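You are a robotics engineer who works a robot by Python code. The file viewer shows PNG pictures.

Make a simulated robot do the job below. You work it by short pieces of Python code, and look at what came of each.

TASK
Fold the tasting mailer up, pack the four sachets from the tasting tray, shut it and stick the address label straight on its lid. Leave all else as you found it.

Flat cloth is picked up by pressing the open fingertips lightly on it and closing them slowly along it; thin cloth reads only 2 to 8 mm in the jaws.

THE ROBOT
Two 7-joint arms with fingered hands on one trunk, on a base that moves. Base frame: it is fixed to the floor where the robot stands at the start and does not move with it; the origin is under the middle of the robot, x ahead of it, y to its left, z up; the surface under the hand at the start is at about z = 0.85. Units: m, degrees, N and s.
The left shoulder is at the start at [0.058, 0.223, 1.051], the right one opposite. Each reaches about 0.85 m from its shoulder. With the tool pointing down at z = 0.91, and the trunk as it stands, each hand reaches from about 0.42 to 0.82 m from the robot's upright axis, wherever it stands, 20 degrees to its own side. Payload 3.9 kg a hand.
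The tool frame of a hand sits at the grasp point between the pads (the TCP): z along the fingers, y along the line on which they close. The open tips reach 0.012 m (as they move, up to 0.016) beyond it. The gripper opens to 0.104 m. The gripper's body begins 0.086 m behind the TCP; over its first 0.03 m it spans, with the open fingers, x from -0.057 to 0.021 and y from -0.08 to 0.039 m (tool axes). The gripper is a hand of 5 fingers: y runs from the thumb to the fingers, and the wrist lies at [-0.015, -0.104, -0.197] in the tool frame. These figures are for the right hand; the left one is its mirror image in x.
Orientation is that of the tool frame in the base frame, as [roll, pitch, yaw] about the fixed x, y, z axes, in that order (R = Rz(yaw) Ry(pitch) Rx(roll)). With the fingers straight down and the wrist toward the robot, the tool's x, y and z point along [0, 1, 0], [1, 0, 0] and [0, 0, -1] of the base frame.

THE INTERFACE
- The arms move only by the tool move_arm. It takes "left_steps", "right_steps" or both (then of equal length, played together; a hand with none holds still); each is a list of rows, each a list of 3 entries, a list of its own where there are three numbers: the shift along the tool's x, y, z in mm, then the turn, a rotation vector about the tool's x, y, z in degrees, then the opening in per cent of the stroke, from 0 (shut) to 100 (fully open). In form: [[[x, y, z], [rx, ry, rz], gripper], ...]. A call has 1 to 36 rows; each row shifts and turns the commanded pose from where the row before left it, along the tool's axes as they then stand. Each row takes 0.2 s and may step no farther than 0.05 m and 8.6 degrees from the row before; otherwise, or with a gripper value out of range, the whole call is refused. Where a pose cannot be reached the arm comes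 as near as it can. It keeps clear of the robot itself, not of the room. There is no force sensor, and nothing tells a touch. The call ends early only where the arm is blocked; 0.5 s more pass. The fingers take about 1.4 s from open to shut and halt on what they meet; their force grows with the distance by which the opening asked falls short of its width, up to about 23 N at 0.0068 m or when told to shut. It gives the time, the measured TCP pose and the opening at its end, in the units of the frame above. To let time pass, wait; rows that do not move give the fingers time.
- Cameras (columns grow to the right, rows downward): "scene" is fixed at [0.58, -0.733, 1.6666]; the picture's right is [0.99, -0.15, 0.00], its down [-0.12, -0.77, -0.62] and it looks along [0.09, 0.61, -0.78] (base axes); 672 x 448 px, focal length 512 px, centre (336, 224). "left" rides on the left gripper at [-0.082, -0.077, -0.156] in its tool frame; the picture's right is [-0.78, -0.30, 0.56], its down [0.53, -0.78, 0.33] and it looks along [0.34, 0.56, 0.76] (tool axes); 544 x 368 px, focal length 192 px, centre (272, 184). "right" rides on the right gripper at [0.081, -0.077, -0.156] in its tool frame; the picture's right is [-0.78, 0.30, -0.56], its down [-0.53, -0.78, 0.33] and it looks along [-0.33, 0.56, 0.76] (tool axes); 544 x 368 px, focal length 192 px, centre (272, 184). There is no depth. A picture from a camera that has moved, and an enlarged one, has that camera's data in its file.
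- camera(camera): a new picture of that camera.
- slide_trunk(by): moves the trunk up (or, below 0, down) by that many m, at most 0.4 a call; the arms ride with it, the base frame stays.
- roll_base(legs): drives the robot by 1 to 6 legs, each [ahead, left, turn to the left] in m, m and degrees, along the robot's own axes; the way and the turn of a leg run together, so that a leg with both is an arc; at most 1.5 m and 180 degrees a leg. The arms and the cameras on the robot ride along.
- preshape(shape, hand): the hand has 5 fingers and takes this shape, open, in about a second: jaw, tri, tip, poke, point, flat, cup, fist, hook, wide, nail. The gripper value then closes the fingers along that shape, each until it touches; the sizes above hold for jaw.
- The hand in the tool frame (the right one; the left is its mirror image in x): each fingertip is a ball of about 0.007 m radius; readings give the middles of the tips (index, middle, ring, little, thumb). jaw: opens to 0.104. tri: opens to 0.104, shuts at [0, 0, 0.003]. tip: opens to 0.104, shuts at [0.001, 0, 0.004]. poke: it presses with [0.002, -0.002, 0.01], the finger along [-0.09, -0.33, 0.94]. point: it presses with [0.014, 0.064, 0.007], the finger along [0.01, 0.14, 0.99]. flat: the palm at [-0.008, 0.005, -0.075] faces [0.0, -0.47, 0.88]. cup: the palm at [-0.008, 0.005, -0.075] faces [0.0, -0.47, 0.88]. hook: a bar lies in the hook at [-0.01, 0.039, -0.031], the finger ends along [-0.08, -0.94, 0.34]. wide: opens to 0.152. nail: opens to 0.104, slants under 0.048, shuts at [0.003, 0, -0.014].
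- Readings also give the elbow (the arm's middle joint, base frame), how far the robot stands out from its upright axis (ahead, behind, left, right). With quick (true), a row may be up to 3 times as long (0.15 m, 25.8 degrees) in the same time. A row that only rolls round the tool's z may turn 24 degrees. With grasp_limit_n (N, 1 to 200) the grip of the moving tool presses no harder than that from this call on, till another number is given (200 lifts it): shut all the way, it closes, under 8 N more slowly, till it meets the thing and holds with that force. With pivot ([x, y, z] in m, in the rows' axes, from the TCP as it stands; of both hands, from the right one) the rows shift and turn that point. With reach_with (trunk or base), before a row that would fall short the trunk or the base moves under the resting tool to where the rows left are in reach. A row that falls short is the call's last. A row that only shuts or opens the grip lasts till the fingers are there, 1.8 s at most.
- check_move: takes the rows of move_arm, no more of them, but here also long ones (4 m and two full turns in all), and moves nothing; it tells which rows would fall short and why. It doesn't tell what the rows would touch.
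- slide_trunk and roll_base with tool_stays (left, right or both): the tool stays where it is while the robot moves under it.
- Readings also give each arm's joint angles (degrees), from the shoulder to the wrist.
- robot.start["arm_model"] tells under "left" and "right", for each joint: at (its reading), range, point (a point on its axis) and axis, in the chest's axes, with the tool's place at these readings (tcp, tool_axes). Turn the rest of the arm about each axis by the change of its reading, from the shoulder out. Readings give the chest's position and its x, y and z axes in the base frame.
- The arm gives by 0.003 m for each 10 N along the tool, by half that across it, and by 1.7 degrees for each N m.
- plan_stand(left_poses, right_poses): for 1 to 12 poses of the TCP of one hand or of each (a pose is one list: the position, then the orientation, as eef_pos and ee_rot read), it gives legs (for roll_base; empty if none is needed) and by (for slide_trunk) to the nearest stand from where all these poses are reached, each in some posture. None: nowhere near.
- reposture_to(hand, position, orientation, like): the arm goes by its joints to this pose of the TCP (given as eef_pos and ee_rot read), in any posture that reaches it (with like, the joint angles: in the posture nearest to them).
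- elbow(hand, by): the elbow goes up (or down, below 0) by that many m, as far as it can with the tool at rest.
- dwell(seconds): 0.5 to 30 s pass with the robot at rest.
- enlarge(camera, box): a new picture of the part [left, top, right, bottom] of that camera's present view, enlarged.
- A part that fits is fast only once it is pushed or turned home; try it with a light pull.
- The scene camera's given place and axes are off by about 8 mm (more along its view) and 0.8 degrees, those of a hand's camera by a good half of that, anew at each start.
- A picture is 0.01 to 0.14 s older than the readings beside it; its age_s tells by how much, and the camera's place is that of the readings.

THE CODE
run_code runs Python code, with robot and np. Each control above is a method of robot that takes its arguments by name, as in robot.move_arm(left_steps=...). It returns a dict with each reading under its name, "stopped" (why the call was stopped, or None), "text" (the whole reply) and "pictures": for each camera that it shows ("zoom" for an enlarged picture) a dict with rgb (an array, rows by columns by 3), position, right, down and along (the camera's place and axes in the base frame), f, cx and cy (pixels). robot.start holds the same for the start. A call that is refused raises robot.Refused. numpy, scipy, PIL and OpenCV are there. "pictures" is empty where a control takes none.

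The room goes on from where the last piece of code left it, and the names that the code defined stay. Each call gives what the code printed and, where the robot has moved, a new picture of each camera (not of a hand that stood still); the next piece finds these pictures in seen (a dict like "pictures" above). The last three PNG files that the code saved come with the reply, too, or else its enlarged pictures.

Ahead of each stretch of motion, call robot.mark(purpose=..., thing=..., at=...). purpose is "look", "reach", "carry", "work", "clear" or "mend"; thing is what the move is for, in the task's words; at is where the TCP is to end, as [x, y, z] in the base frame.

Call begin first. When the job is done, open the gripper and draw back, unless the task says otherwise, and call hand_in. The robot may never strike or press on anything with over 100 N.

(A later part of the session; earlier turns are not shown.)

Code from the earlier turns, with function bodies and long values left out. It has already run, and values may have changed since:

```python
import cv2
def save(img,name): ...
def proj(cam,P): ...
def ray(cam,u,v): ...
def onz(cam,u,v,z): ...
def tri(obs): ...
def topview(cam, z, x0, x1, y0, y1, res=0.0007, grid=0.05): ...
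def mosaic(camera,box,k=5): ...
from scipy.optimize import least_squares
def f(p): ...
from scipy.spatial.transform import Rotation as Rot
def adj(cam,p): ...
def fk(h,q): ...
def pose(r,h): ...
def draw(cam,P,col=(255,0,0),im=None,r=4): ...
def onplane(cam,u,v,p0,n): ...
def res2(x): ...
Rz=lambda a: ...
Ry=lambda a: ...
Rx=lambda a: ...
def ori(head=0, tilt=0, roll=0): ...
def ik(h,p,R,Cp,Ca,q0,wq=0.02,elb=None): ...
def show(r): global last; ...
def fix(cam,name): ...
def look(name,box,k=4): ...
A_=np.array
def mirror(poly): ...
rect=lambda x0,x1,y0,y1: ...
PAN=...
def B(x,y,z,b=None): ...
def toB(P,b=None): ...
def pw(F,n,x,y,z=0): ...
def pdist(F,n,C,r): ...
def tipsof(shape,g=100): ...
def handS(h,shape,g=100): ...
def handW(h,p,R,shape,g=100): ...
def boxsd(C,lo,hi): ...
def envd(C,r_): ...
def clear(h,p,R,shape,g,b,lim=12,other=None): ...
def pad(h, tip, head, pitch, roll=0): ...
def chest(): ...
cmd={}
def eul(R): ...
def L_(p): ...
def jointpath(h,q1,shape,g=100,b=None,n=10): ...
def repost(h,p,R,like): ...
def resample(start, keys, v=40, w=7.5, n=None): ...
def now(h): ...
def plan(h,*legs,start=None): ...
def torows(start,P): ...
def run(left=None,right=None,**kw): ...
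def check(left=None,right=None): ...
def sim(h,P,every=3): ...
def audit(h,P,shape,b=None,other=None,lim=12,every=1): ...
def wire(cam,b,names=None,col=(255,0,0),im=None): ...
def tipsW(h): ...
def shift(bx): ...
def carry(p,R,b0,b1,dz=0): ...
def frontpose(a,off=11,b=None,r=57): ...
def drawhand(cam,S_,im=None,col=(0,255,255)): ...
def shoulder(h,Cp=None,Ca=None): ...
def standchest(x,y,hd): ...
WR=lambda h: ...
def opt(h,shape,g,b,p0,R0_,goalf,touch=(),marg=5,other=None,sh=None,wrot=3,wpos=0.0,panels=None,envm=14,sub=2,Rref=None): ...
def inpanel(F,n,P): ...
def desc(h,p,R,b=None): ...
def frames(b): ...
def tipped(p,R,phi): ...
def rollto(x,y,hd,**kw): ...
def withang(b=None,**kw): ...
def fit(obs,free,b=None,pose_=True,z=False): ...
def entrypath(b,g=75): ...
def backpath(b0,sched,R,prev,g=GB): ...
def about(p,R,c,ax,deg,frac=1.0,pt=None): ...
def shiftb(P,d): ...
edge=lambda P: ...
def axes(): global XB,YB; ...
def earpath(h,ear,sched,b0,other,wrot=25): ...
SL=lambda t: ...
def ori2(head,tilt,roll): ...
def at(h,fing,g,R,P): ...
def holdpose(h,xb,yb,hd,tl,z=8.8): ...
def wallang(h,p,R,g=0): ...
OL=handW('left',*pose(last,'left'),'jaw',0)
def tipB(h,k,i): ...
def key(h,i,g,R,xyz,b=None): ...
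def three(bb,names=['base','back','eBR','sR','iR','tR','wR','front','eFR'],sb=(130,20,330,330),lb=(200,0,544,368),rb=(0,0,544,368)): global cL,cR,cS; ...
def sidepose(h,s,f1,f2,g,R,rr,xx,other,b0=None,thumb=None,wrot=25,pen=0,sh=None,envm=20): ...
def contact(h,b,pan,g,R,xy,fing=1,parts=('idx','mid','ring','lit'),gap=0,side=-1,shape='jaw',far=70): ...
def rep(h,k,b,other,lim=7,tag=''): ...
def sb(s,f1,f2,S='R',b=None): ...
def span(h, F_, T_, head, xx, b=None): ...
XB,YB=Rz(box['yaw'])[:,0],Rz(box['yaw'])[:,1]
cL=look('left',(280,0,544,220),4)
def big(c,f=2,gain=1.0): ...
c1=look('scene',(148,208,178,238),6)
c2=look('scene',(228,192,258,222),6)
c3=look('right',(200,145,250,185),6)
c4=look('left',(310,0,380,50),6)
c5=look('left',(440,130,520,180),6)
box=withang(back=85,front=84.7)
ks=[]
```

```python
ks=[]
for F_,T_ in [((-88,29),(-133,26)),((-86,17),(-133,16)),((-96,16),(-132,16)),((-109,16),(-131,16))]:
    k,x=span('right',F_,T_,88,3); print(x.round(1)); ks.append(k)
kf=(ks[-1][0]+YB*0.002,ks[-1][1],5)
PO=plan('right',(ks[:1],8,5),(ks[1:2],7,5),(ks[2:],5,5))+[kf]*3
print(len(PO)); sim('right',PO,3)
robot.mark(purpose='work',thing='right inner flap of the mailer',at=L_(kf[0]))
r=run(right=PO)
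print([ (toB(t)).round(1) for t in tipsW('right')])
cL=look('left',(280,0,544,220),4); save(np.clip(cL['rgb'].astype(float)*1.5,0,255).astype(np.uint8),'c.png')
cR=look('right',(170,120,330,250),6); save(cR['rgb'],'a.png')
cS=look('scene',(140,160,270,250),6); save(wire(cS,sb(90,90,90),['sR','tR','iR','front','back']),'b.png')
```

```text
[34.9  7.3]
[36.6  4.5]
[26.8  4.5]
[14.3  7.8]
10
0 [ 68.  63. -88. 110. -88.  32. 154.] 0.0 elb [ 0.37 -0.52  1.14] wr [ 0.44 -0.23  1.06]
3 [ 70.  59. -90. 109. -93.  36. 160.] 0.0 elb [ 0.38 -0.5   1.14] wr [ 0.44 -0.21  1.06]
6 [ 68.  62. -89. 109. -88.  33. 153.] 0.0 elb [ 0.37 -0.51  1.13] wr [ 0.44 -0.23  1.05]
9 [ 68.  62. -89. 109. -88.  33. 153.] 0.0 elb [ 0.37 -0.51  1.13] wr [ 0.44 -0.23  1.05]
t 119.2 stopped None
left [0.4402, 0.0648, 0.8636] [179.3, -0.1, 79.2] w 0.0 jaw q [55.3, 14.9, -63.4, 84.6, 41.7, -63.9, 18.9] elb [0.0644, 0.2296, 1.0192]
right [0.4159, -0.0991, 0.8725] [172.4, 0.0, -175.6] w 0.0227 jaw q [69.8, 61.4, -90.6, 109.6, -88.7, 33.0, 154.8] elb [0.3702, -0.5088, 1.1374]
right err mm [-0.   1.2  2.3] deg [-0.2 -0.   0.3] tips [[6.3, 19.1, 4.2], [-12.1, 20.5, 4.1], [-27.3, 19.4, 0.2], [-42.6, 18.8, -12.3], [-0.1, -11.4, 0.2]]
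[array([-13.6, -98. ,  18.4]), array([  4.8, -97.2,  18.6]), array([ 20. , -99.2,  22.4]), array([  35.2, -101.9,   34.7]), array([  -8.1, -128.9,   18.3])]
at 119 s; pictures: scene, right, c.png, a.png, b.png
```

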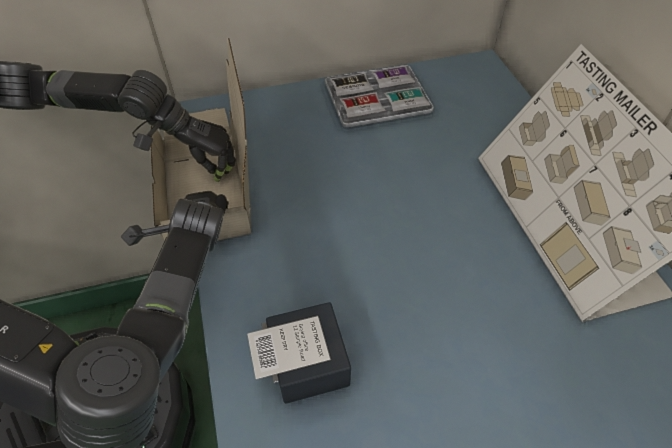

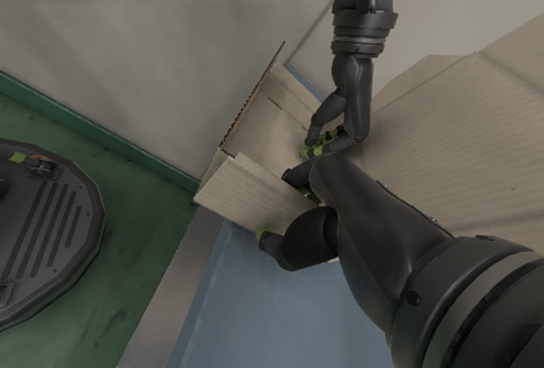

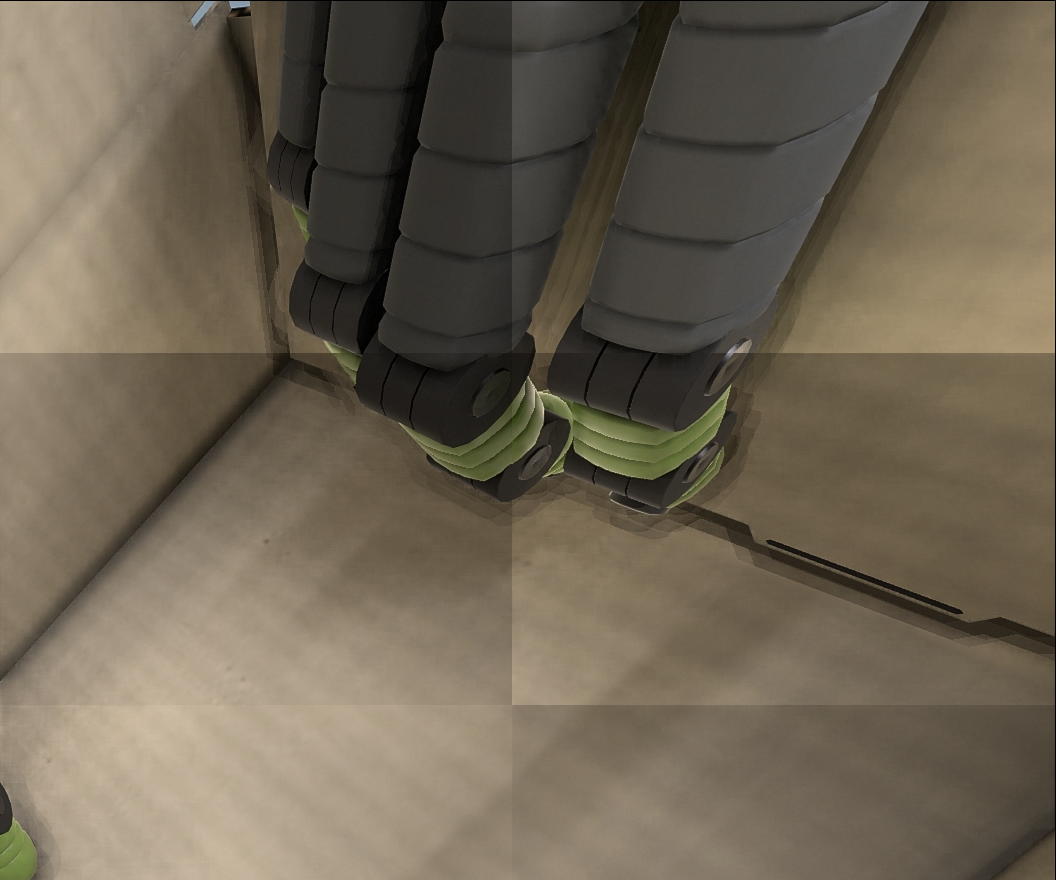

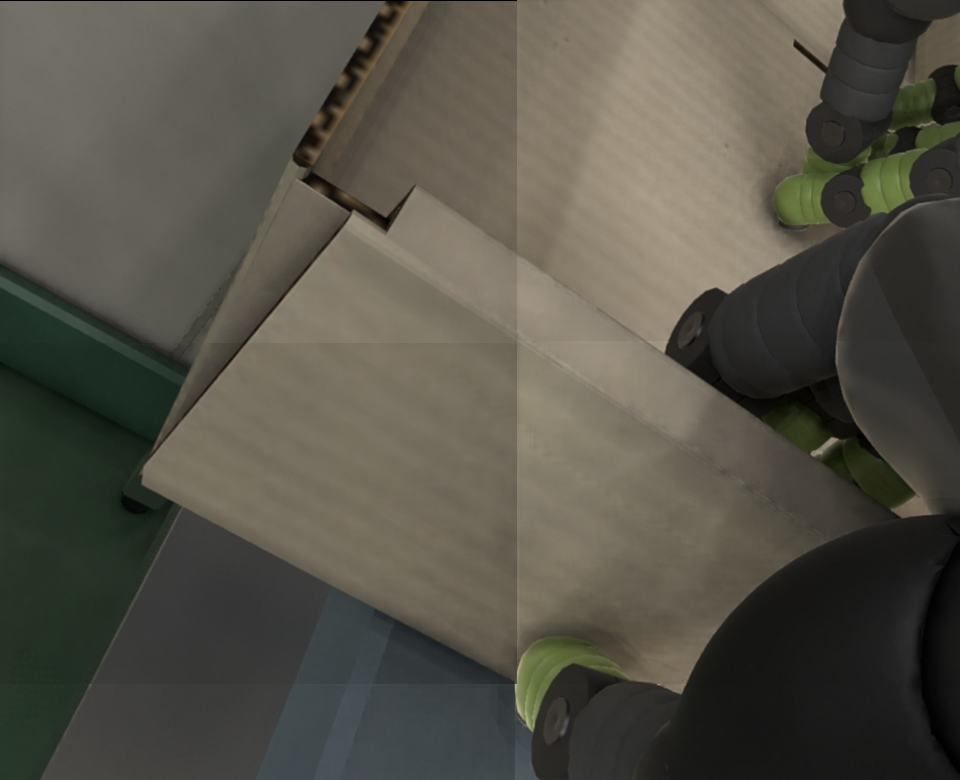

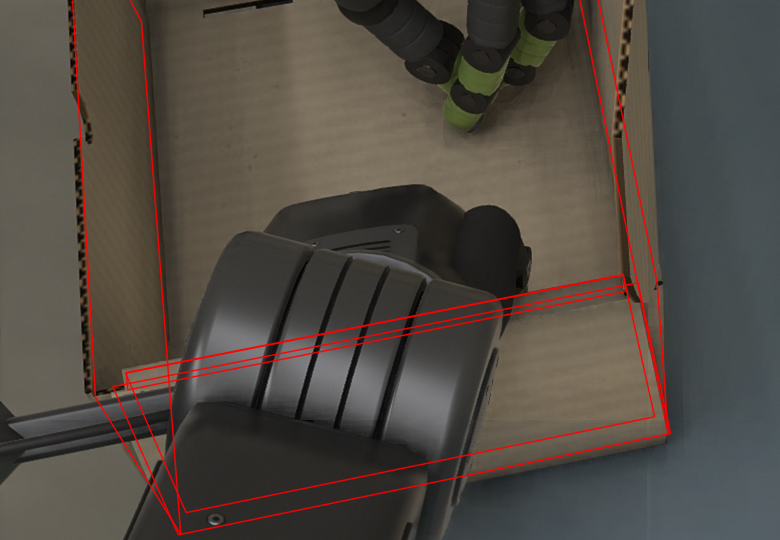

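```python
c1=look('scene',(148,208,178,238),6); c2=look('scene',(228,192,258,222),6)
save(np.hstack([big(c1,4,1.3),big(c2,4,1.3)]),'a.png')
c3=look('right',(208,135,258,175),6); save(big(c3,4,1.2),'b.png')
c4=look('left',(325,0,385,100),6); c5=look('left',(450,100,544,200),6); save(np.hstack([big(c4,1.5,2.0),big(c5,1.5,2.0)]),'c.png')
for uv in [(755,540),(968,622),(748,524),(1000,617),(290,357)]:
    print(uv,[toB(onz(cL,*uv,box['c'][2]+z/1000)).round(1).tolist() for z in(0,4,8)])
```

```text
(755, 540) [[-27.1, -104.3, 0.0], [-28.0, -102.0, 4.0], [-28.9, -99.7, 8.0]]
(968, 622) [[-54.6, -103.7, 0.0], [-54.8, -101.4, 4.0], [-55.0, -99.2, 8.0]]
(748, 524) [[-24.5, -106.4, 0.0], [-25.5, -104.1, 4.0], [-26.4, -101.7, 8.0]]
(1000, 617) [[-56.6, -105.9, 0.0], [-56.8, -103.6, 4.0], [-57.0, -101.3, 8.0]]
(290, 357) [[78.8, -107.4, 0.0], [75.3, -105.0, 4.0], [71.8, -102.7, 8.0]]
at 119 s; pictures: a.png, b.png, c.png
```

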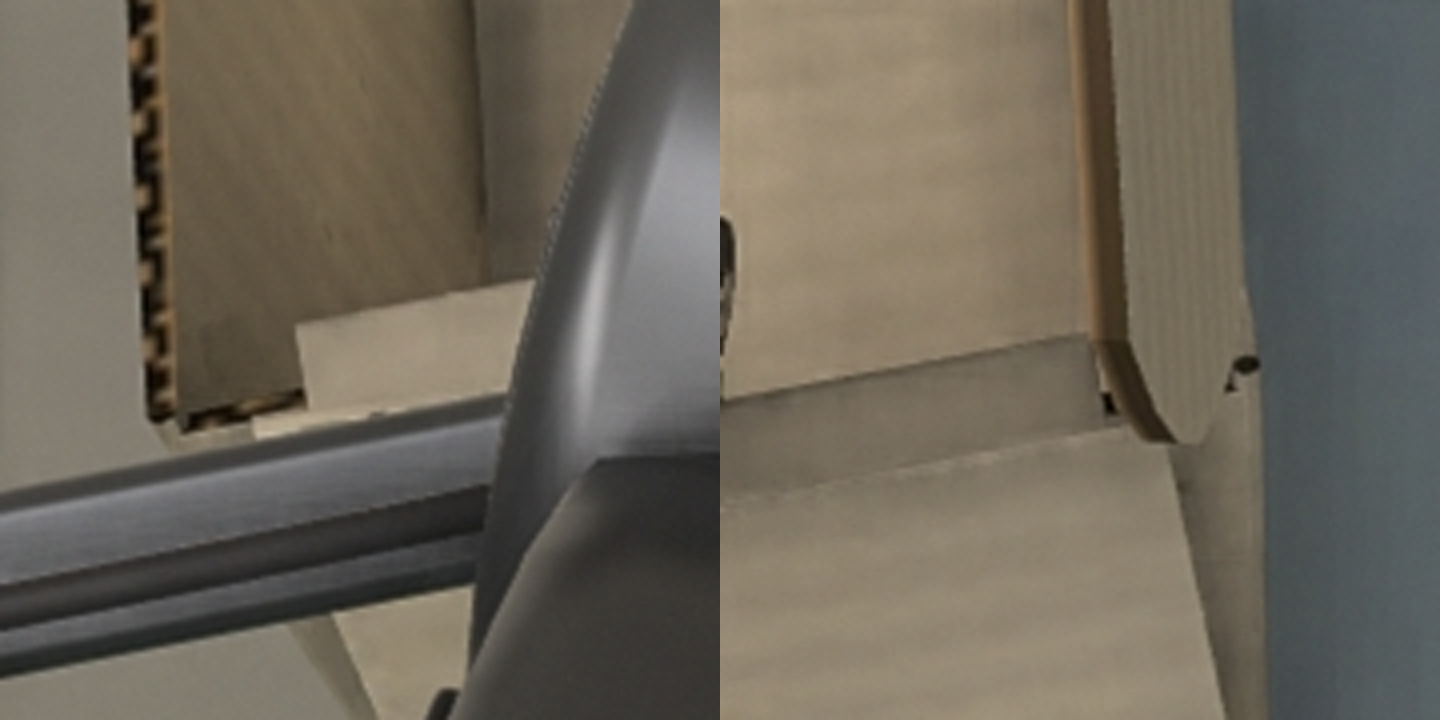

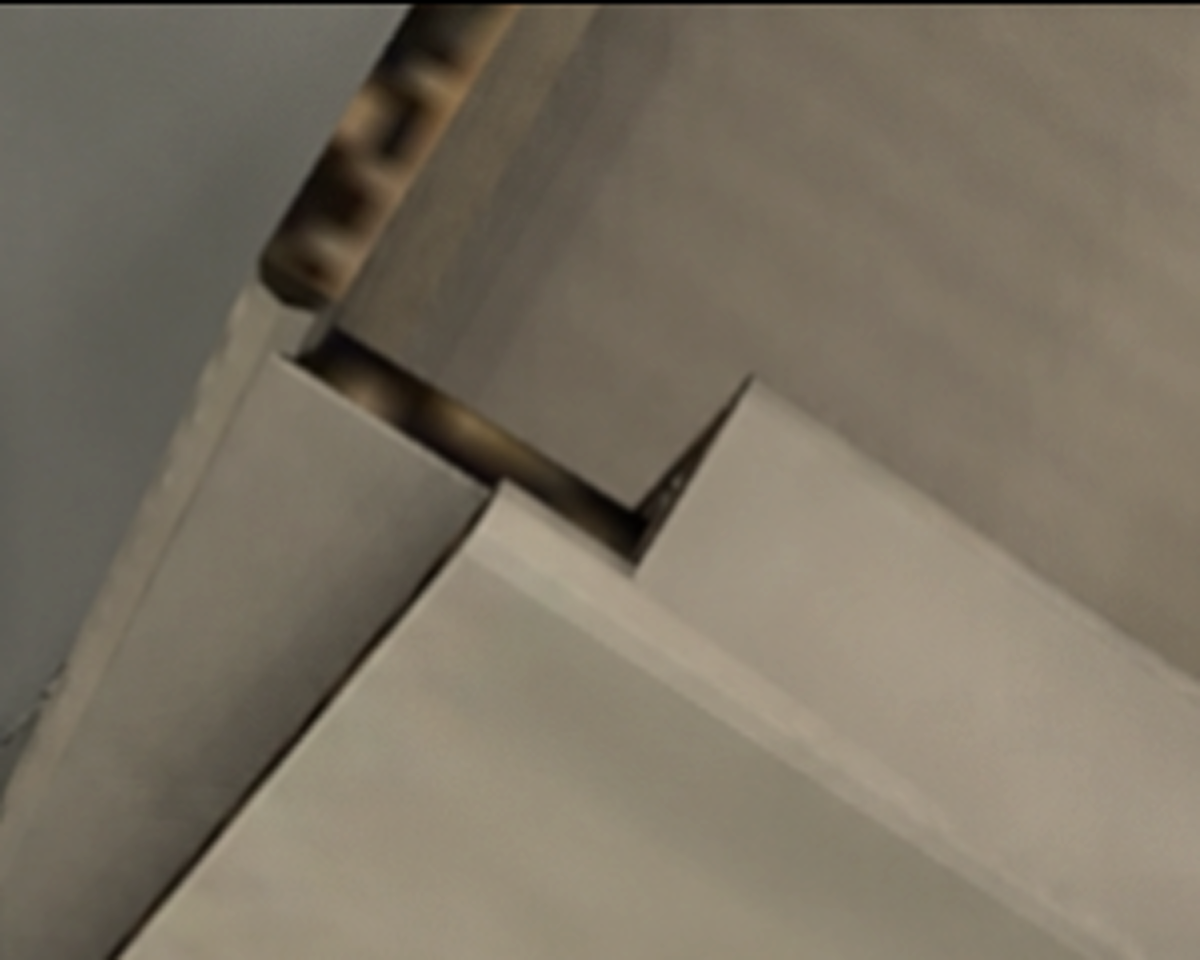

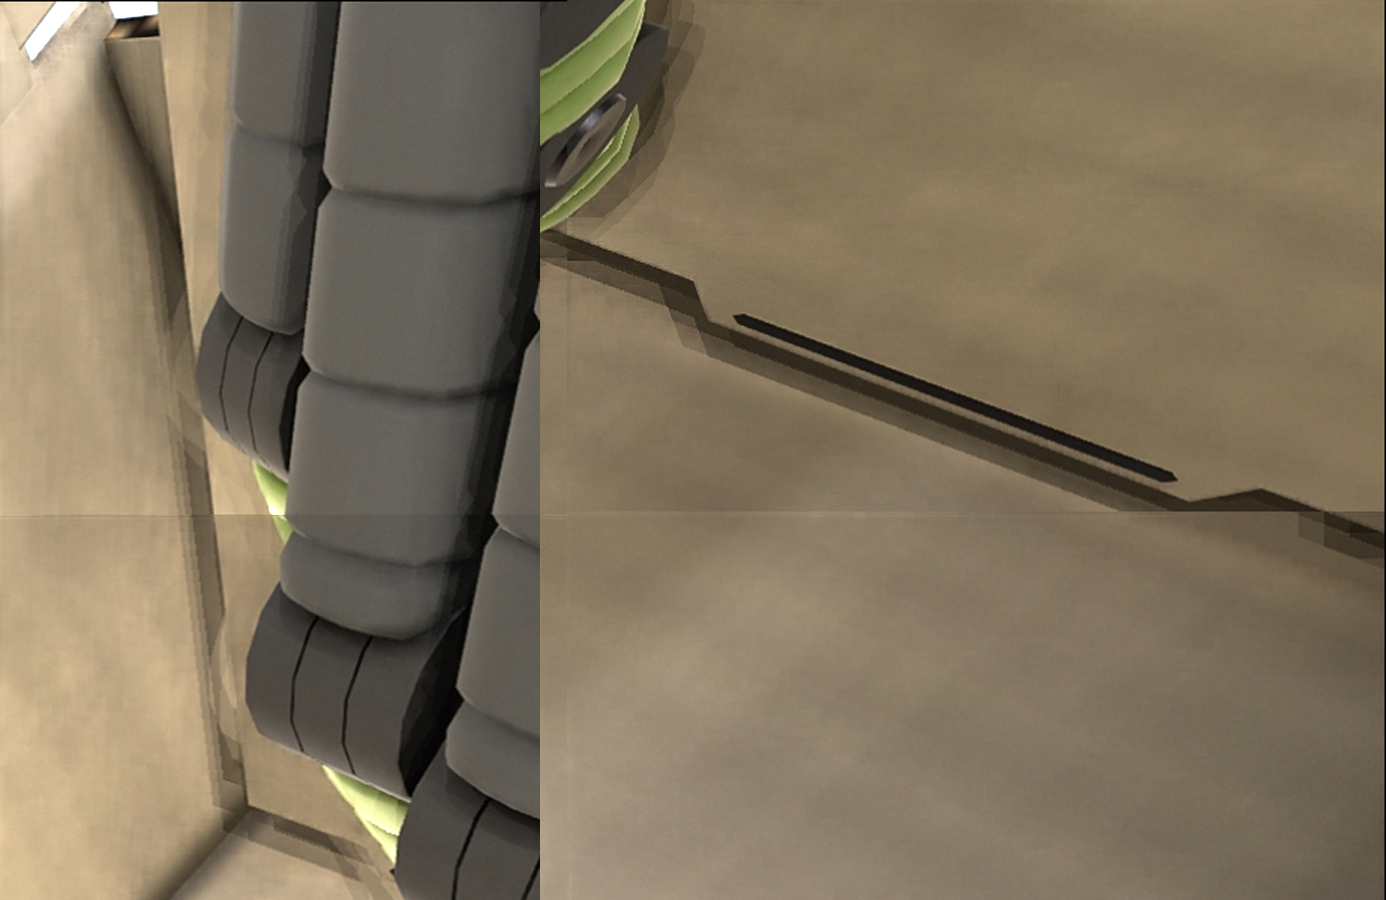

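```python
p,R=cmd['right']
p1,R1=about(p,R,B(0,-120,16),XB,-2)
k1=(p1+A_([0,0,-0.008])-YB*0.001,R1,0)
PO=plan('right',([k1],3,2))+[k1]*3
robot.mark(purpose='work',thing='right inner flap of the mailer',at=L_(k1[0]))
r=run(right=PO)
def chk():
    global cL,cR,cS
    print([ (toB(t)).round(1).tolist() for t in tipsW('right')])
    cL=look('left',(280,0,544,220),4); save(np.clip(cL['rgb'].astype(float)*1.5,0,255).astype(np.uint8),'c.png')
    cR=look('right',(170,120,330,250),6); save(cR['rgb'],'a.png')
    c1=look('scene',(148,208,178,238),6); c2=look('scene',(228,192,258,222),6)
    save(np.hstack([big(c1,4,1.3),big(c2,4,1.3)]),'b.png')
chk()
```

```text
t 120.5 stopped None
left [0.4401, 0.0648, 0.8636] [179.2, -0.2, 79.2] w 0.0 jaw q [55.3, 14.9, -63.4, 84.5, 41.7, -63.8, 18.9] elb [0.0644, 0.2296, 1.0192]
right [0.4151, -0.0981, 0.8718] [173.6, 0.3, -175.6] w 0.0225 jaw q [70.3, 60.7, -90.9, 109.4, -90.2, 34.1, 156.3] elb [0.3767, -0.5083, 1.1377]
right err mm [-0.9  3.1  9.7] deg [ 0.6 -0.2  0.3] tips [[6.4, 18.1, 4.5], [-11.2, 19.3, 3.7], [-27.8, 18.7, 0.0], [-43.1, 18.2, -11.8], [-0.1, -11.4, 0.2]]
[[-14.4, -97.9, 16.8], [3.2, -97.3, 17.8], [19.7, -98.8, 21.5], [34.9, -101.1, 33.3], [-8.8, -127.9, 17.8]]
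at 121 s; pictures: scene, c.png, a.png, b.png
```

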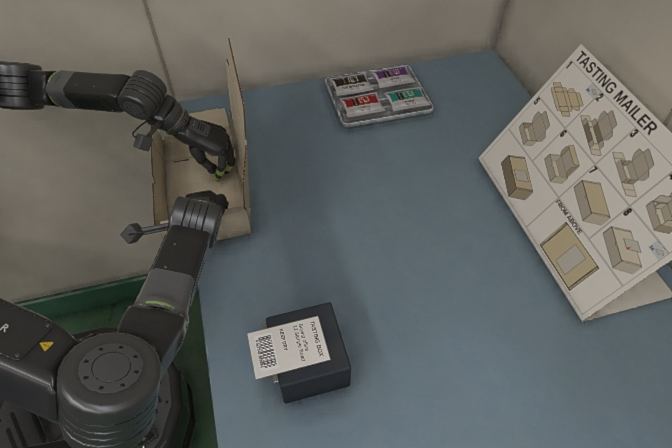

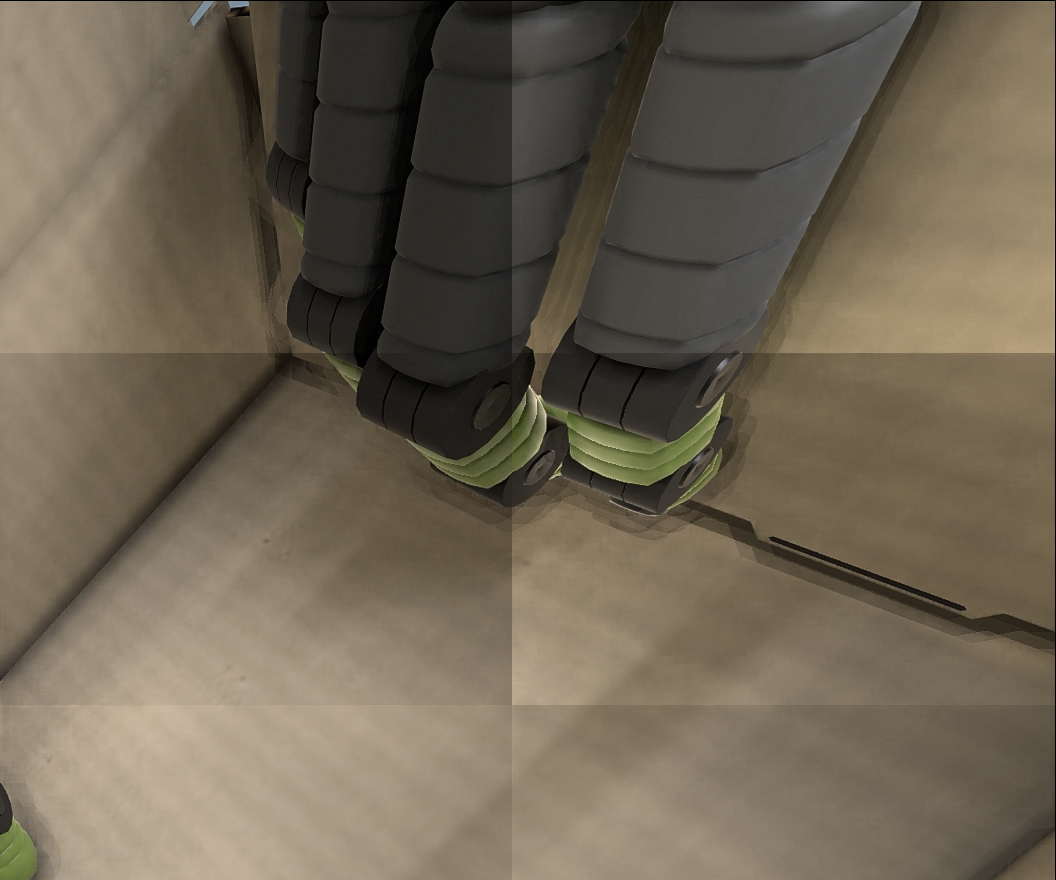

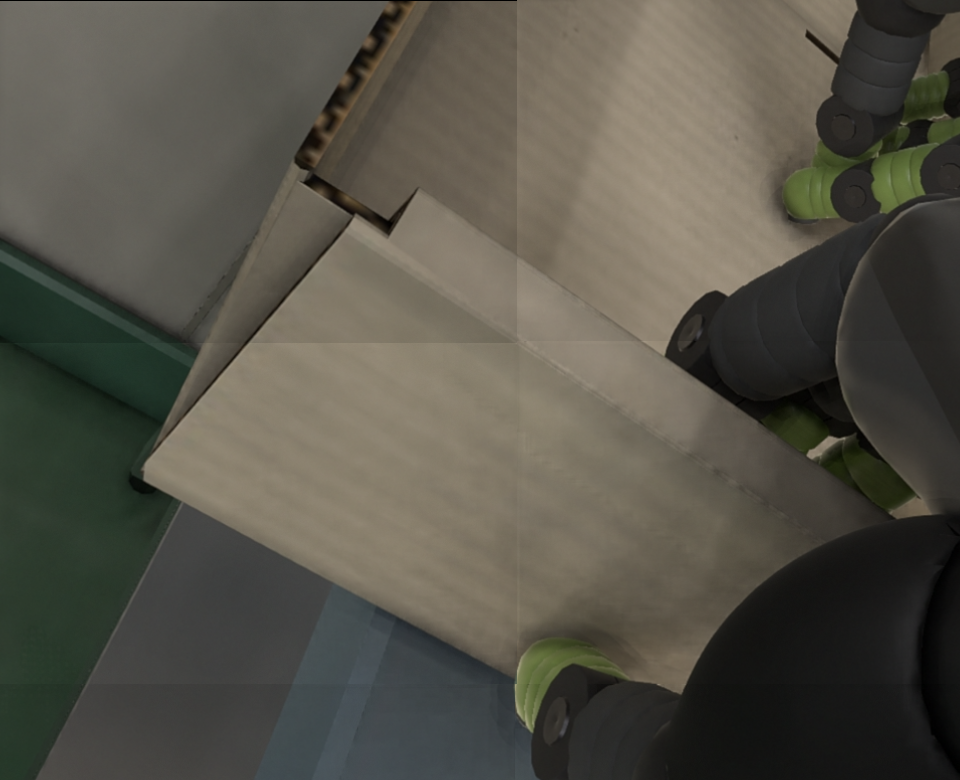

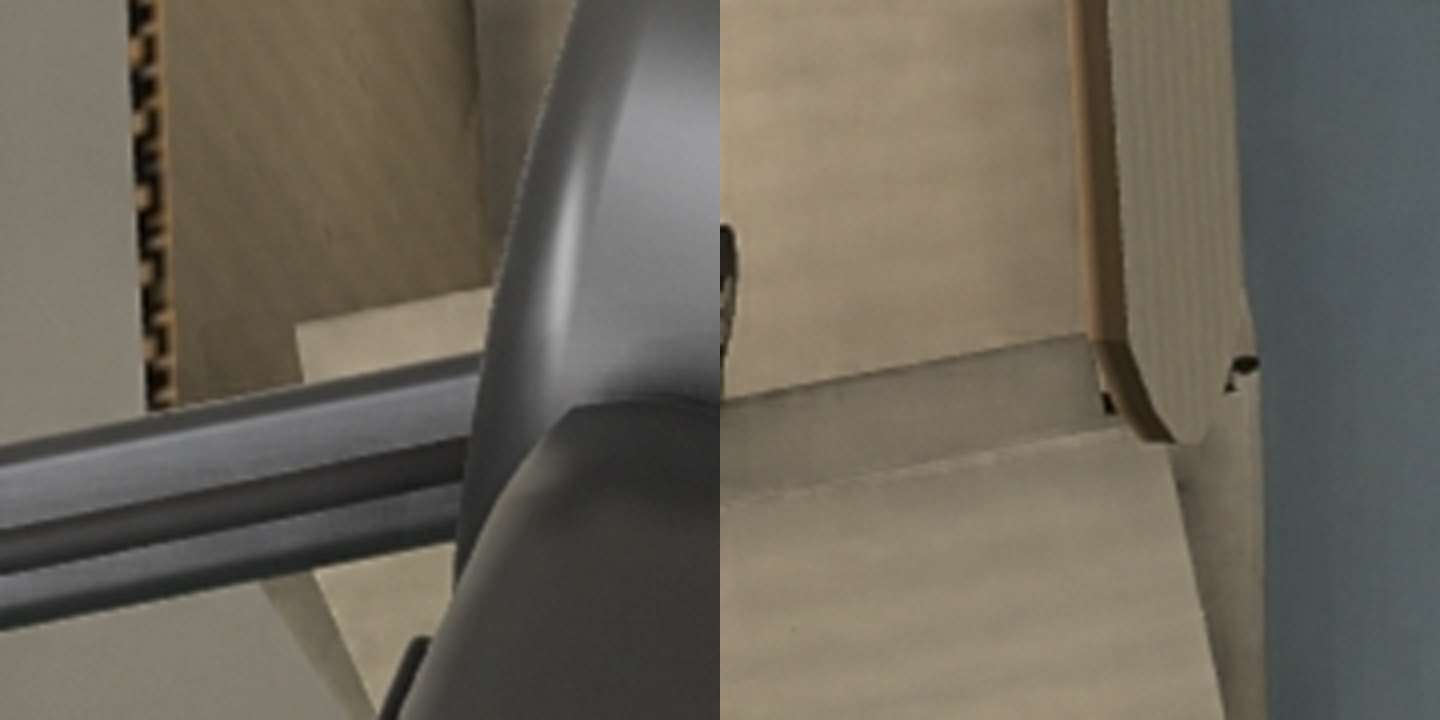

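```python
p,R=cmd['right']
k1=(p+A_([0,0,0.0095]),R,0); k2=(k1[0]-YB*0.009+A_([0,0,0.001]),R,0)
PO=plan('right',([k1],5,2),([k2],3,2))+[k2]*2
robot.mark(purpose='work',thing='right inner flap of the mailer',at=L_(k2[0]))
r=run(right=PO)
chk()
```

```text
t 122.2 stopped None
left [0.4415, 0.0627, 0.8637] [179.1, 0.2, 79.0] w 0.0 jaw q [55.3, 14.8, -63.4, 84.7, 41.8, -63.8, 19.0] elb [0.0683, 0.2276, 1.0196]
right [0.4165, -0.1033, 0.8721] [174.4, 0.0, -175.6] w 0.0181 jaw q [70.5, 61.7, -90.6, 110.0, -89.5, 35.2, 155.9] elb [0.3719, -0.5101, 1.1419]
right err mm [-0.5  6.9 -0.5] deg [-0.2  0.1  0.3] tips [[5.6, 18.6, 3.8], [-11.1, 19.3, 5.5], [-26.7, 20.0, 0.3], [-41.5, 17.9, -12.5], [0.9, -10.8, 1.2]]
[[-12.8, -102.9, 17.6], [3.9, -102.5, 16.0], [19.5, -102.7, 21.3], [34.2, -106.5, 33.8], [-9.0, -132.5, 17.4]]
at 122 s; pictures: scene, right, c.png, a.png, b.png
```

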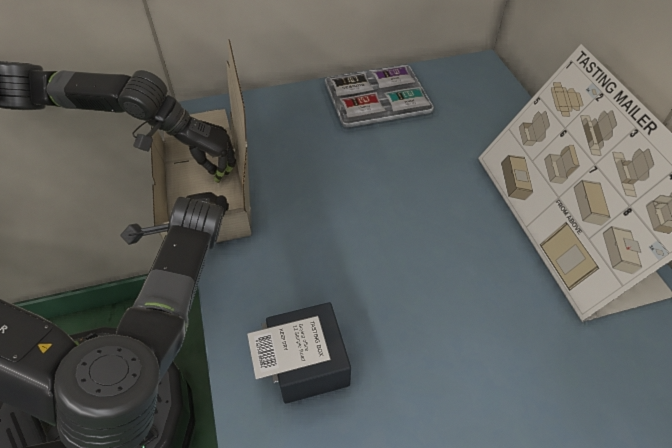

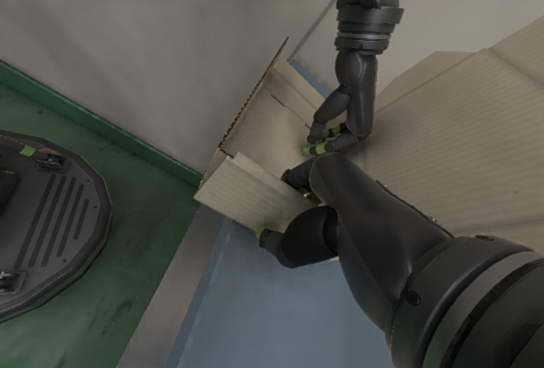

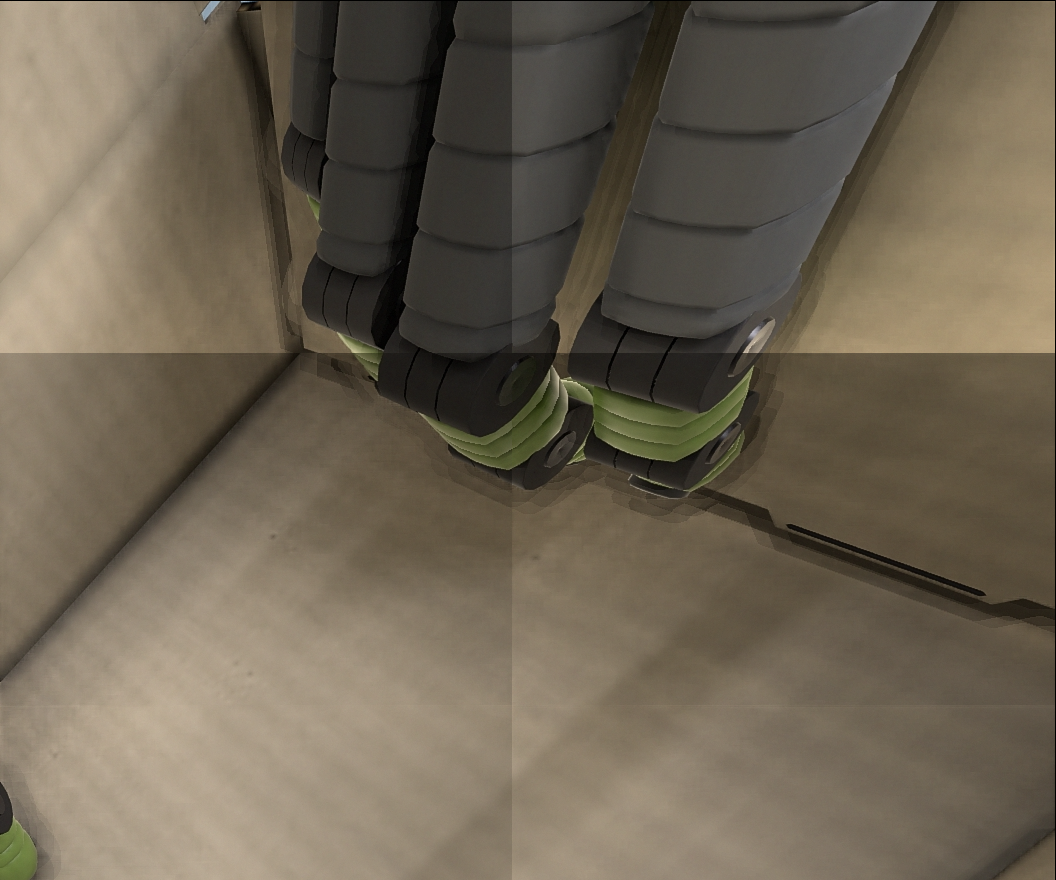

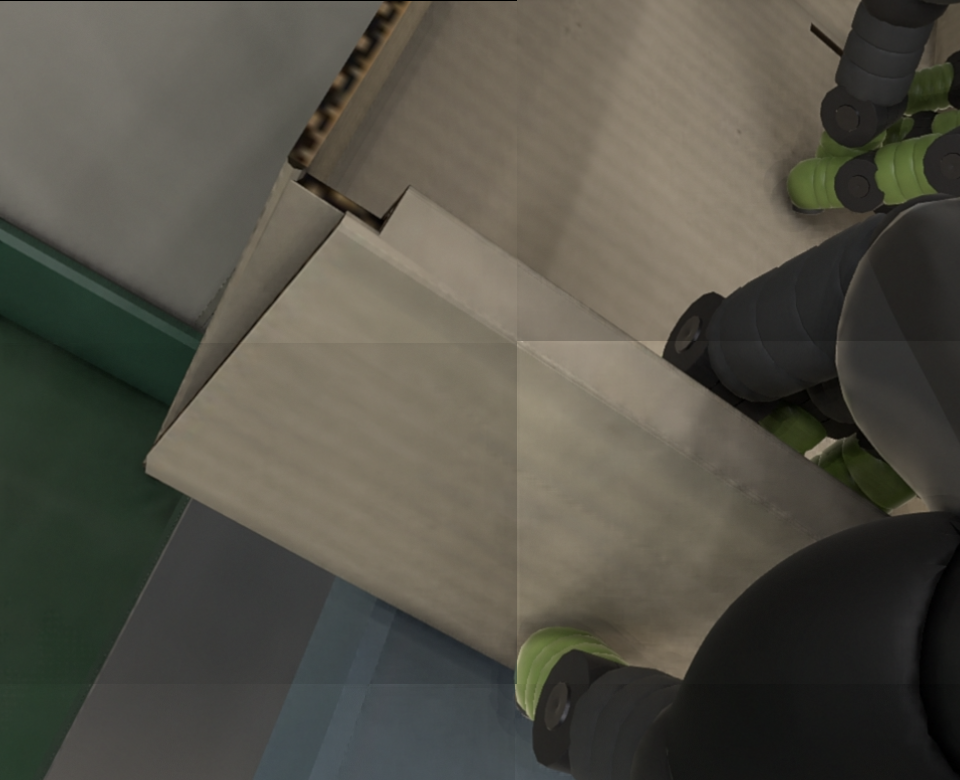

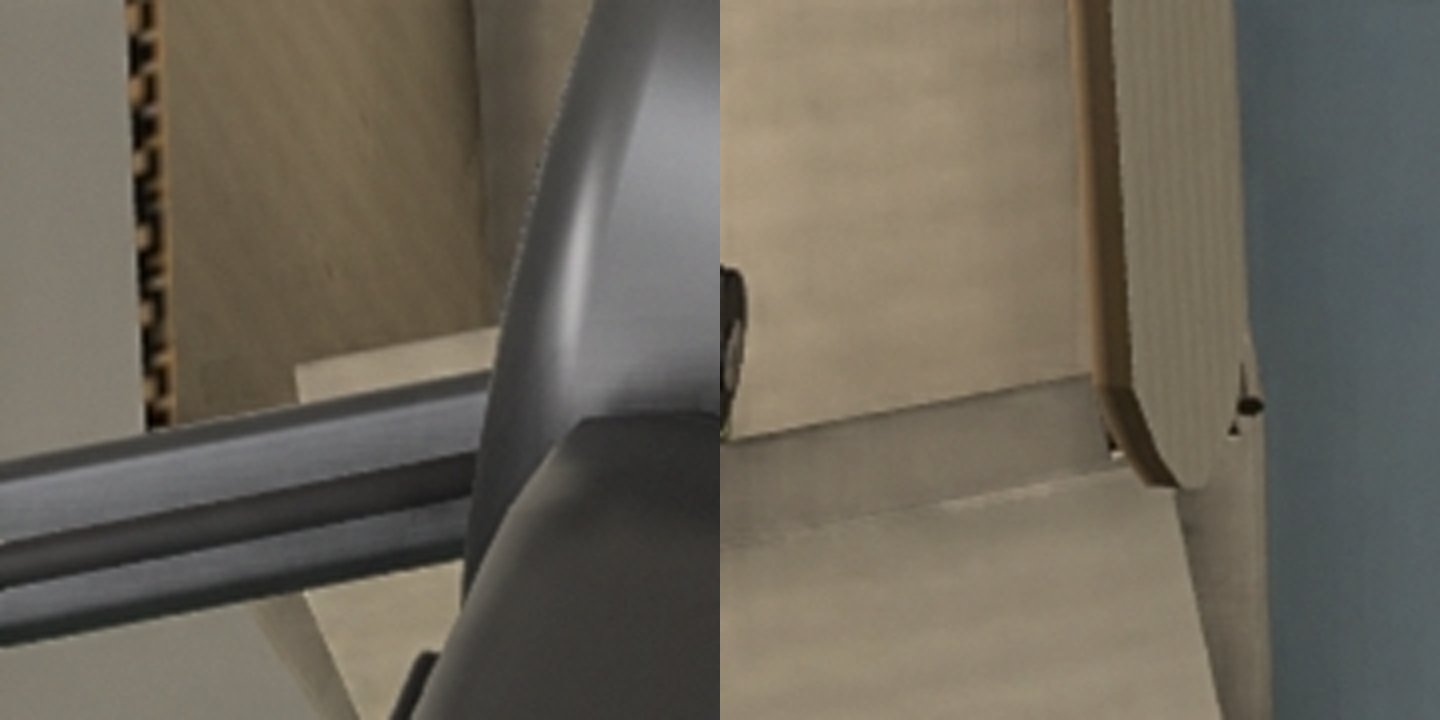

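```python
cS=look('scene',(130,20,330,330),3)
box['c']=box['c']-YB*0.004
box=withang(back=86,front=85.5,sR=90,tR=80,iR=91)
save(wire(cS,box,['base','back','front','sR','tR','lid','sL','iL','eFL']),'b.png')
OR=handW('right',*pose(last,'right'),'jaw',25)
def optL(R0_,xx,fing,mo=22,g=0,other=OR,zz=11,wrot=6):
    h='left'; C0,r_,n=handS(h,'jaw',g); F=frames(box); ti=[max(i for i,k in enumerate(n) if k==t) for t in('idxT','midT','ringT','litT','thT')]
    tip=A_([k.endswith('T') for k in n]); p0=at(h,fing,g,R0_,B(xx,-96,zz)); sh=shoulder(h)
    def f(x):
        R=Rot.from_rotvec(x[3:]).as_matrix()@R0_; p=p0+x[:3]; C=p+C0@R.T; q=inpanel(F,'iR',C[ti[fing]]); t=toB(C[ti[fing]])
        r=[[q[2]+8.6,(t[2]-zz)*0.7,(t[0]-xx)*0.05]]
        for k in('base','front','back','lid','iR','tR','sR','eFL','eBL','sL','wL'):
            m=np.where(tip,-0.5 if k=='iR' else 2,4); r.append(np.maximum(m-pdist(F,k,C,r_)[0],0)*2)
        D=(np.linalg.norm(C[:,None]-other[0][None,::2],axis=-1)-r_[:,None]-other[1][None,::2]).min(1); r.append(np.maximum(mo-D*1000,0)*0.7)
        r.append([max(np.linalg.norm(p+R@WR(h)-sh)-0.575,0)*1000]); r.append(x[3:]*wrot)
        return np.concatenate([np.ravel(v) for v in r])
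    s=least_squares(f,np.zeros(6),x_scale=[.01]*3+[.1]*3,max_nfev=40)
    return (p0+s.x[:3],Rot.from_rotvec(s.x[3:]).as_matrix()@R0_,g),np.linalg.norm(s.fun)
for o in [(-20,0,-40),(-45,20,-30),(-70,35,-10),(-90,40,0)]:
    for xx in(-52,60):
        k,c=optL(ori2(*o),xx,0 if xx<0 else 1); print(o,xx,'cost %.1f'%c,desc('left',k[0],k[1]),tipB('left',k,0).round(),'\n    ',clear('left',k[0],k[1],'jaw',0,box,5,OR))
```

```text
(-20, 0, -40) -52 cost 18.8 axis head -38 pitch 67 z [-0.23 -0.56 -0.8 ] x [-0.53  0.76 -0.38] wrist [0.305 0.012 1.073] [-54. -84.  20.] 
     base:ringT 1(-69,-55) | front:litT -0(-93,-35) | HANDS idx1-idx1 16
(-20, 0, -40) 60 cost 112.7 axis head -49 pitch 5 z [ 0.25 -0.78 -0.58] x [ 0.59  0.59 -0.55] wrist [0.356 0.1   0.904] [  71. -100.   12.] 
     base:midT -2(84,-91) | front:wrist -10(-131,90) | back:palm -17(126,-4) | lid:mid1 -4(151,-30) | eFL:wrist 0(-131,90) | iR:idxT -4(71,-274) | table:litT -8 | HANDS th1-ring2 22
(-45, 20, -30) -52 cost 19.6 axis head -38 pitch 67 z [-0.23 -0.56 -0.8 ] x [-0.52  0.76 -0.38] wrist [0.305 0.012 1.073] [-54. -84.  20.] 
     base:ringT 1(-69,-55) | front:litT -0(-93,-35) | HANDS idx1-idx1 16
(-45, 20, -30) 60 cost 112.7 axis head -49 pitch 5 z [ 0.25 -0.77 -0.58] x [ 0.6   0.6  -0.53] wrist [0.356 0.099 0.904] [  71. -100.   12.] 
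     base:midT -2(84,-91) | front:wrist -10(-131,90) | back:palm -16(127,-4) | lid:mid1 -4(151,-31) | eFL:wrist 0(-131,90) | iR:idxT -4(71,-274) | table:litT -8 | HANDS th1-ring2 22
(-70, 35, -10) -52 cost 39.6 axis head -91 pitch 8 z [-0.26 -0.71 -0.65] x [ 0.91  0.05 -0.42] wrist [0.36  0.165 0.924] [-73. -63.  17.] 
     base:ringT -1(-40,-61) | front:idxT 1(-98,-63) | eFL:wrist 2(-150,155) | table:ringT 3 | HANDS ring1-idx1 12
(-70, 35, -10) 60 cost 41.5 axis head -68 pitch 7 z [ 0.07 -0.75 -0.65] x [ 0.85  0.38 -0.35] wrist [0.362 0.161 0.919] [ 14. -64.  14.] 
     base:ringT -2(45,-50) | front:cam 4(-171,95) | back:lit1 3(122,-27) | eFL:wrist 2(-145,151) | table:ringT 1 | HANDS idx2-ring1 14
(-90, 40, 0) -52 cost 39.6 axis head -91 pitch 8 z [-0.26 -0.71 -0.65] x [ 0.91  0.05 -0.42] wrist [0.36  0.165 0.924] [-73. -62.  17.] 
     base:ringT -1(-40,-61) | front:idxT 1(-98,-62) | eFL:wrist 2(-150,155) | table:ringT 3 | HANDS ring1-idx1 12
(-90, 40, 0) 60 cost 41.6 axis head -68 pitch 7 z [ 0.07 -0.76 -0.65] x [ 0.85  0.38 -0.36] wrist [0.362 0.161 0.919] [ 14. -64.  14.] 
     base:ringT -2(45,-50) | front:cam 4(-171,95) | back:lit1 3(122,-27) | eFL:wrist 2(-145,151) | table:ringT 1 | HANDS idx2-ring1 14
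at 122 s; pictures: b.png
```

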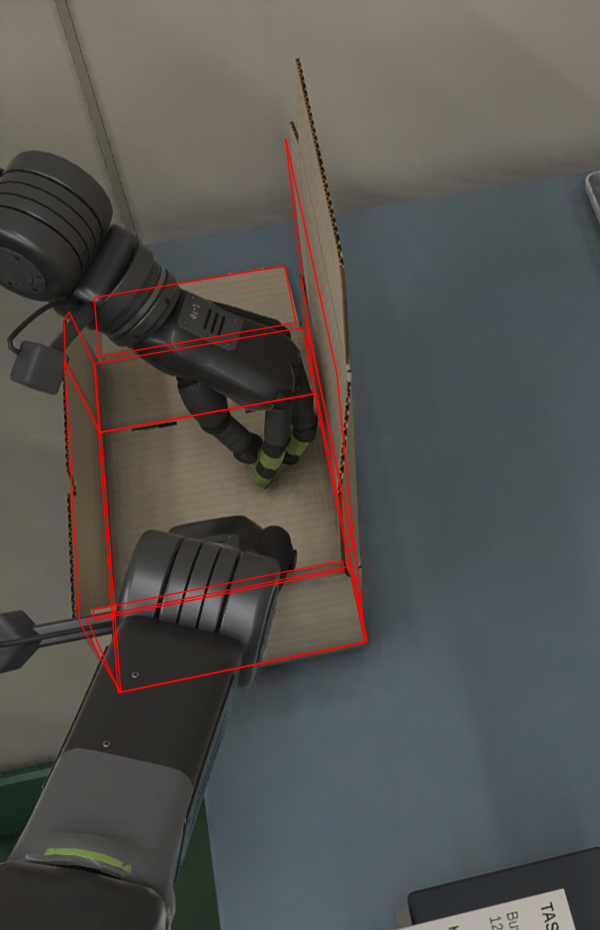

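```python
import io,contextlib
def quiet(f,*a,**k):
    with contextlib.redirect_stdout(io.StringIO()): return f(*a,**k)
def stat(h='right'):
    p,R=pose(last,h); T=A_([toB(t) for t in tipsW(h)]); e=(p-cmd[h][0])@Rz(box['yaw'])*1000
    o='left' if h=='right' else 'right'; eo=(pose(last,o)[0]-cmd[o][0])@Rz(box['yaw'])*1000
    print('t',last['time_s'],'err',e.round(1),'other',eo.round(1),'w',last[h+'_gripper_width'],'tips y',T[:,1].round(1),'z',T[:,2].round(1),'tool y',(A_(last[h+'_fingertips'])[:,1]*1000).round(1)); return e,T
robot.mark(purpose='work',thing='right inner flap of the mailer',at=L_(cmd['right'][0]+A_([0,0,-0.009])))
stat()
p,R=cmd['right']
k=(p+YB*0.002+A_([0,0,-0.012]),R,0)
quiet(run,right=plan('right',([k],4,2))); e,T=stat()
for i in range(4):
    if T[:2,2].min()<11 or e[2]>15: break
    quiet(run,right=[(cmd['right'][0]+A_([0,0,-0.003]),R,0)]); e,T=stat()
chk()
```

```text
t 122.2 err [ 0.2  6.9 -0.5] other [ 1.1 -3.4  9.8] w 0.0181 tips y [ -98.9  -98.5  -98.7 -102.5 -128.5] z [17.6 16.  21.3 33.8 17.4] tool y [ 18.6  19.3  20.   17.9 -10.8]
t 123.4 err [-0.   3.5  8.7] other [ 0.7 -3.2  9.9] w 0.0185 tips y [-101.1 -100.4 -101.8 -104.2 -129.8] z [14.8 14.5 19.3 31.5 14.4] tool y [ 17.7  18.9  18.5  17.9 -10.8]
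t 124.1 err [-0.1  4.5 12.2] other [ 0.7 -3.4  9.5] w 0.0197 tips y [-100.1 -100.9 -100.8 -103.2 -128.8] z [15.3 15.4 19.9 32.1 14.9] tool y [ 17.7  17.4  18.5  17.9 -10.8]
t 124.6 err [-0.6  3.6 14. ] other [ 0.5 -3.2  9.6] w 0.0203 tips y [-101.9 -101.8 -101.7 -104.2 -129.8] z [14.6 14.3 18.9 31.1 13.7] tool y [ 16.9  17.4  18.5  17.9 -10.8]
t 125.0 err [-0.6  3.7 16.6] other [ 0.3 -3.   9.7] w 0.0209 tips y [-101.8 -101.7 -101.6 -104.1 -129.7] z [14.2 13.9 18.5 30.7 13.3] tool y [ 16.9  17.4  18.5  17.9 -10.8]
[[-14.1, -101.8, 14.2], [3.3, -101.7, 13.9], [18.6, -101.6, 18.5], [33.2, -104.1, 30.7], [-9.8, -129.7, 13.3]]
at 125 s; pictures: scene, right, c.png, a.png, b.png
```

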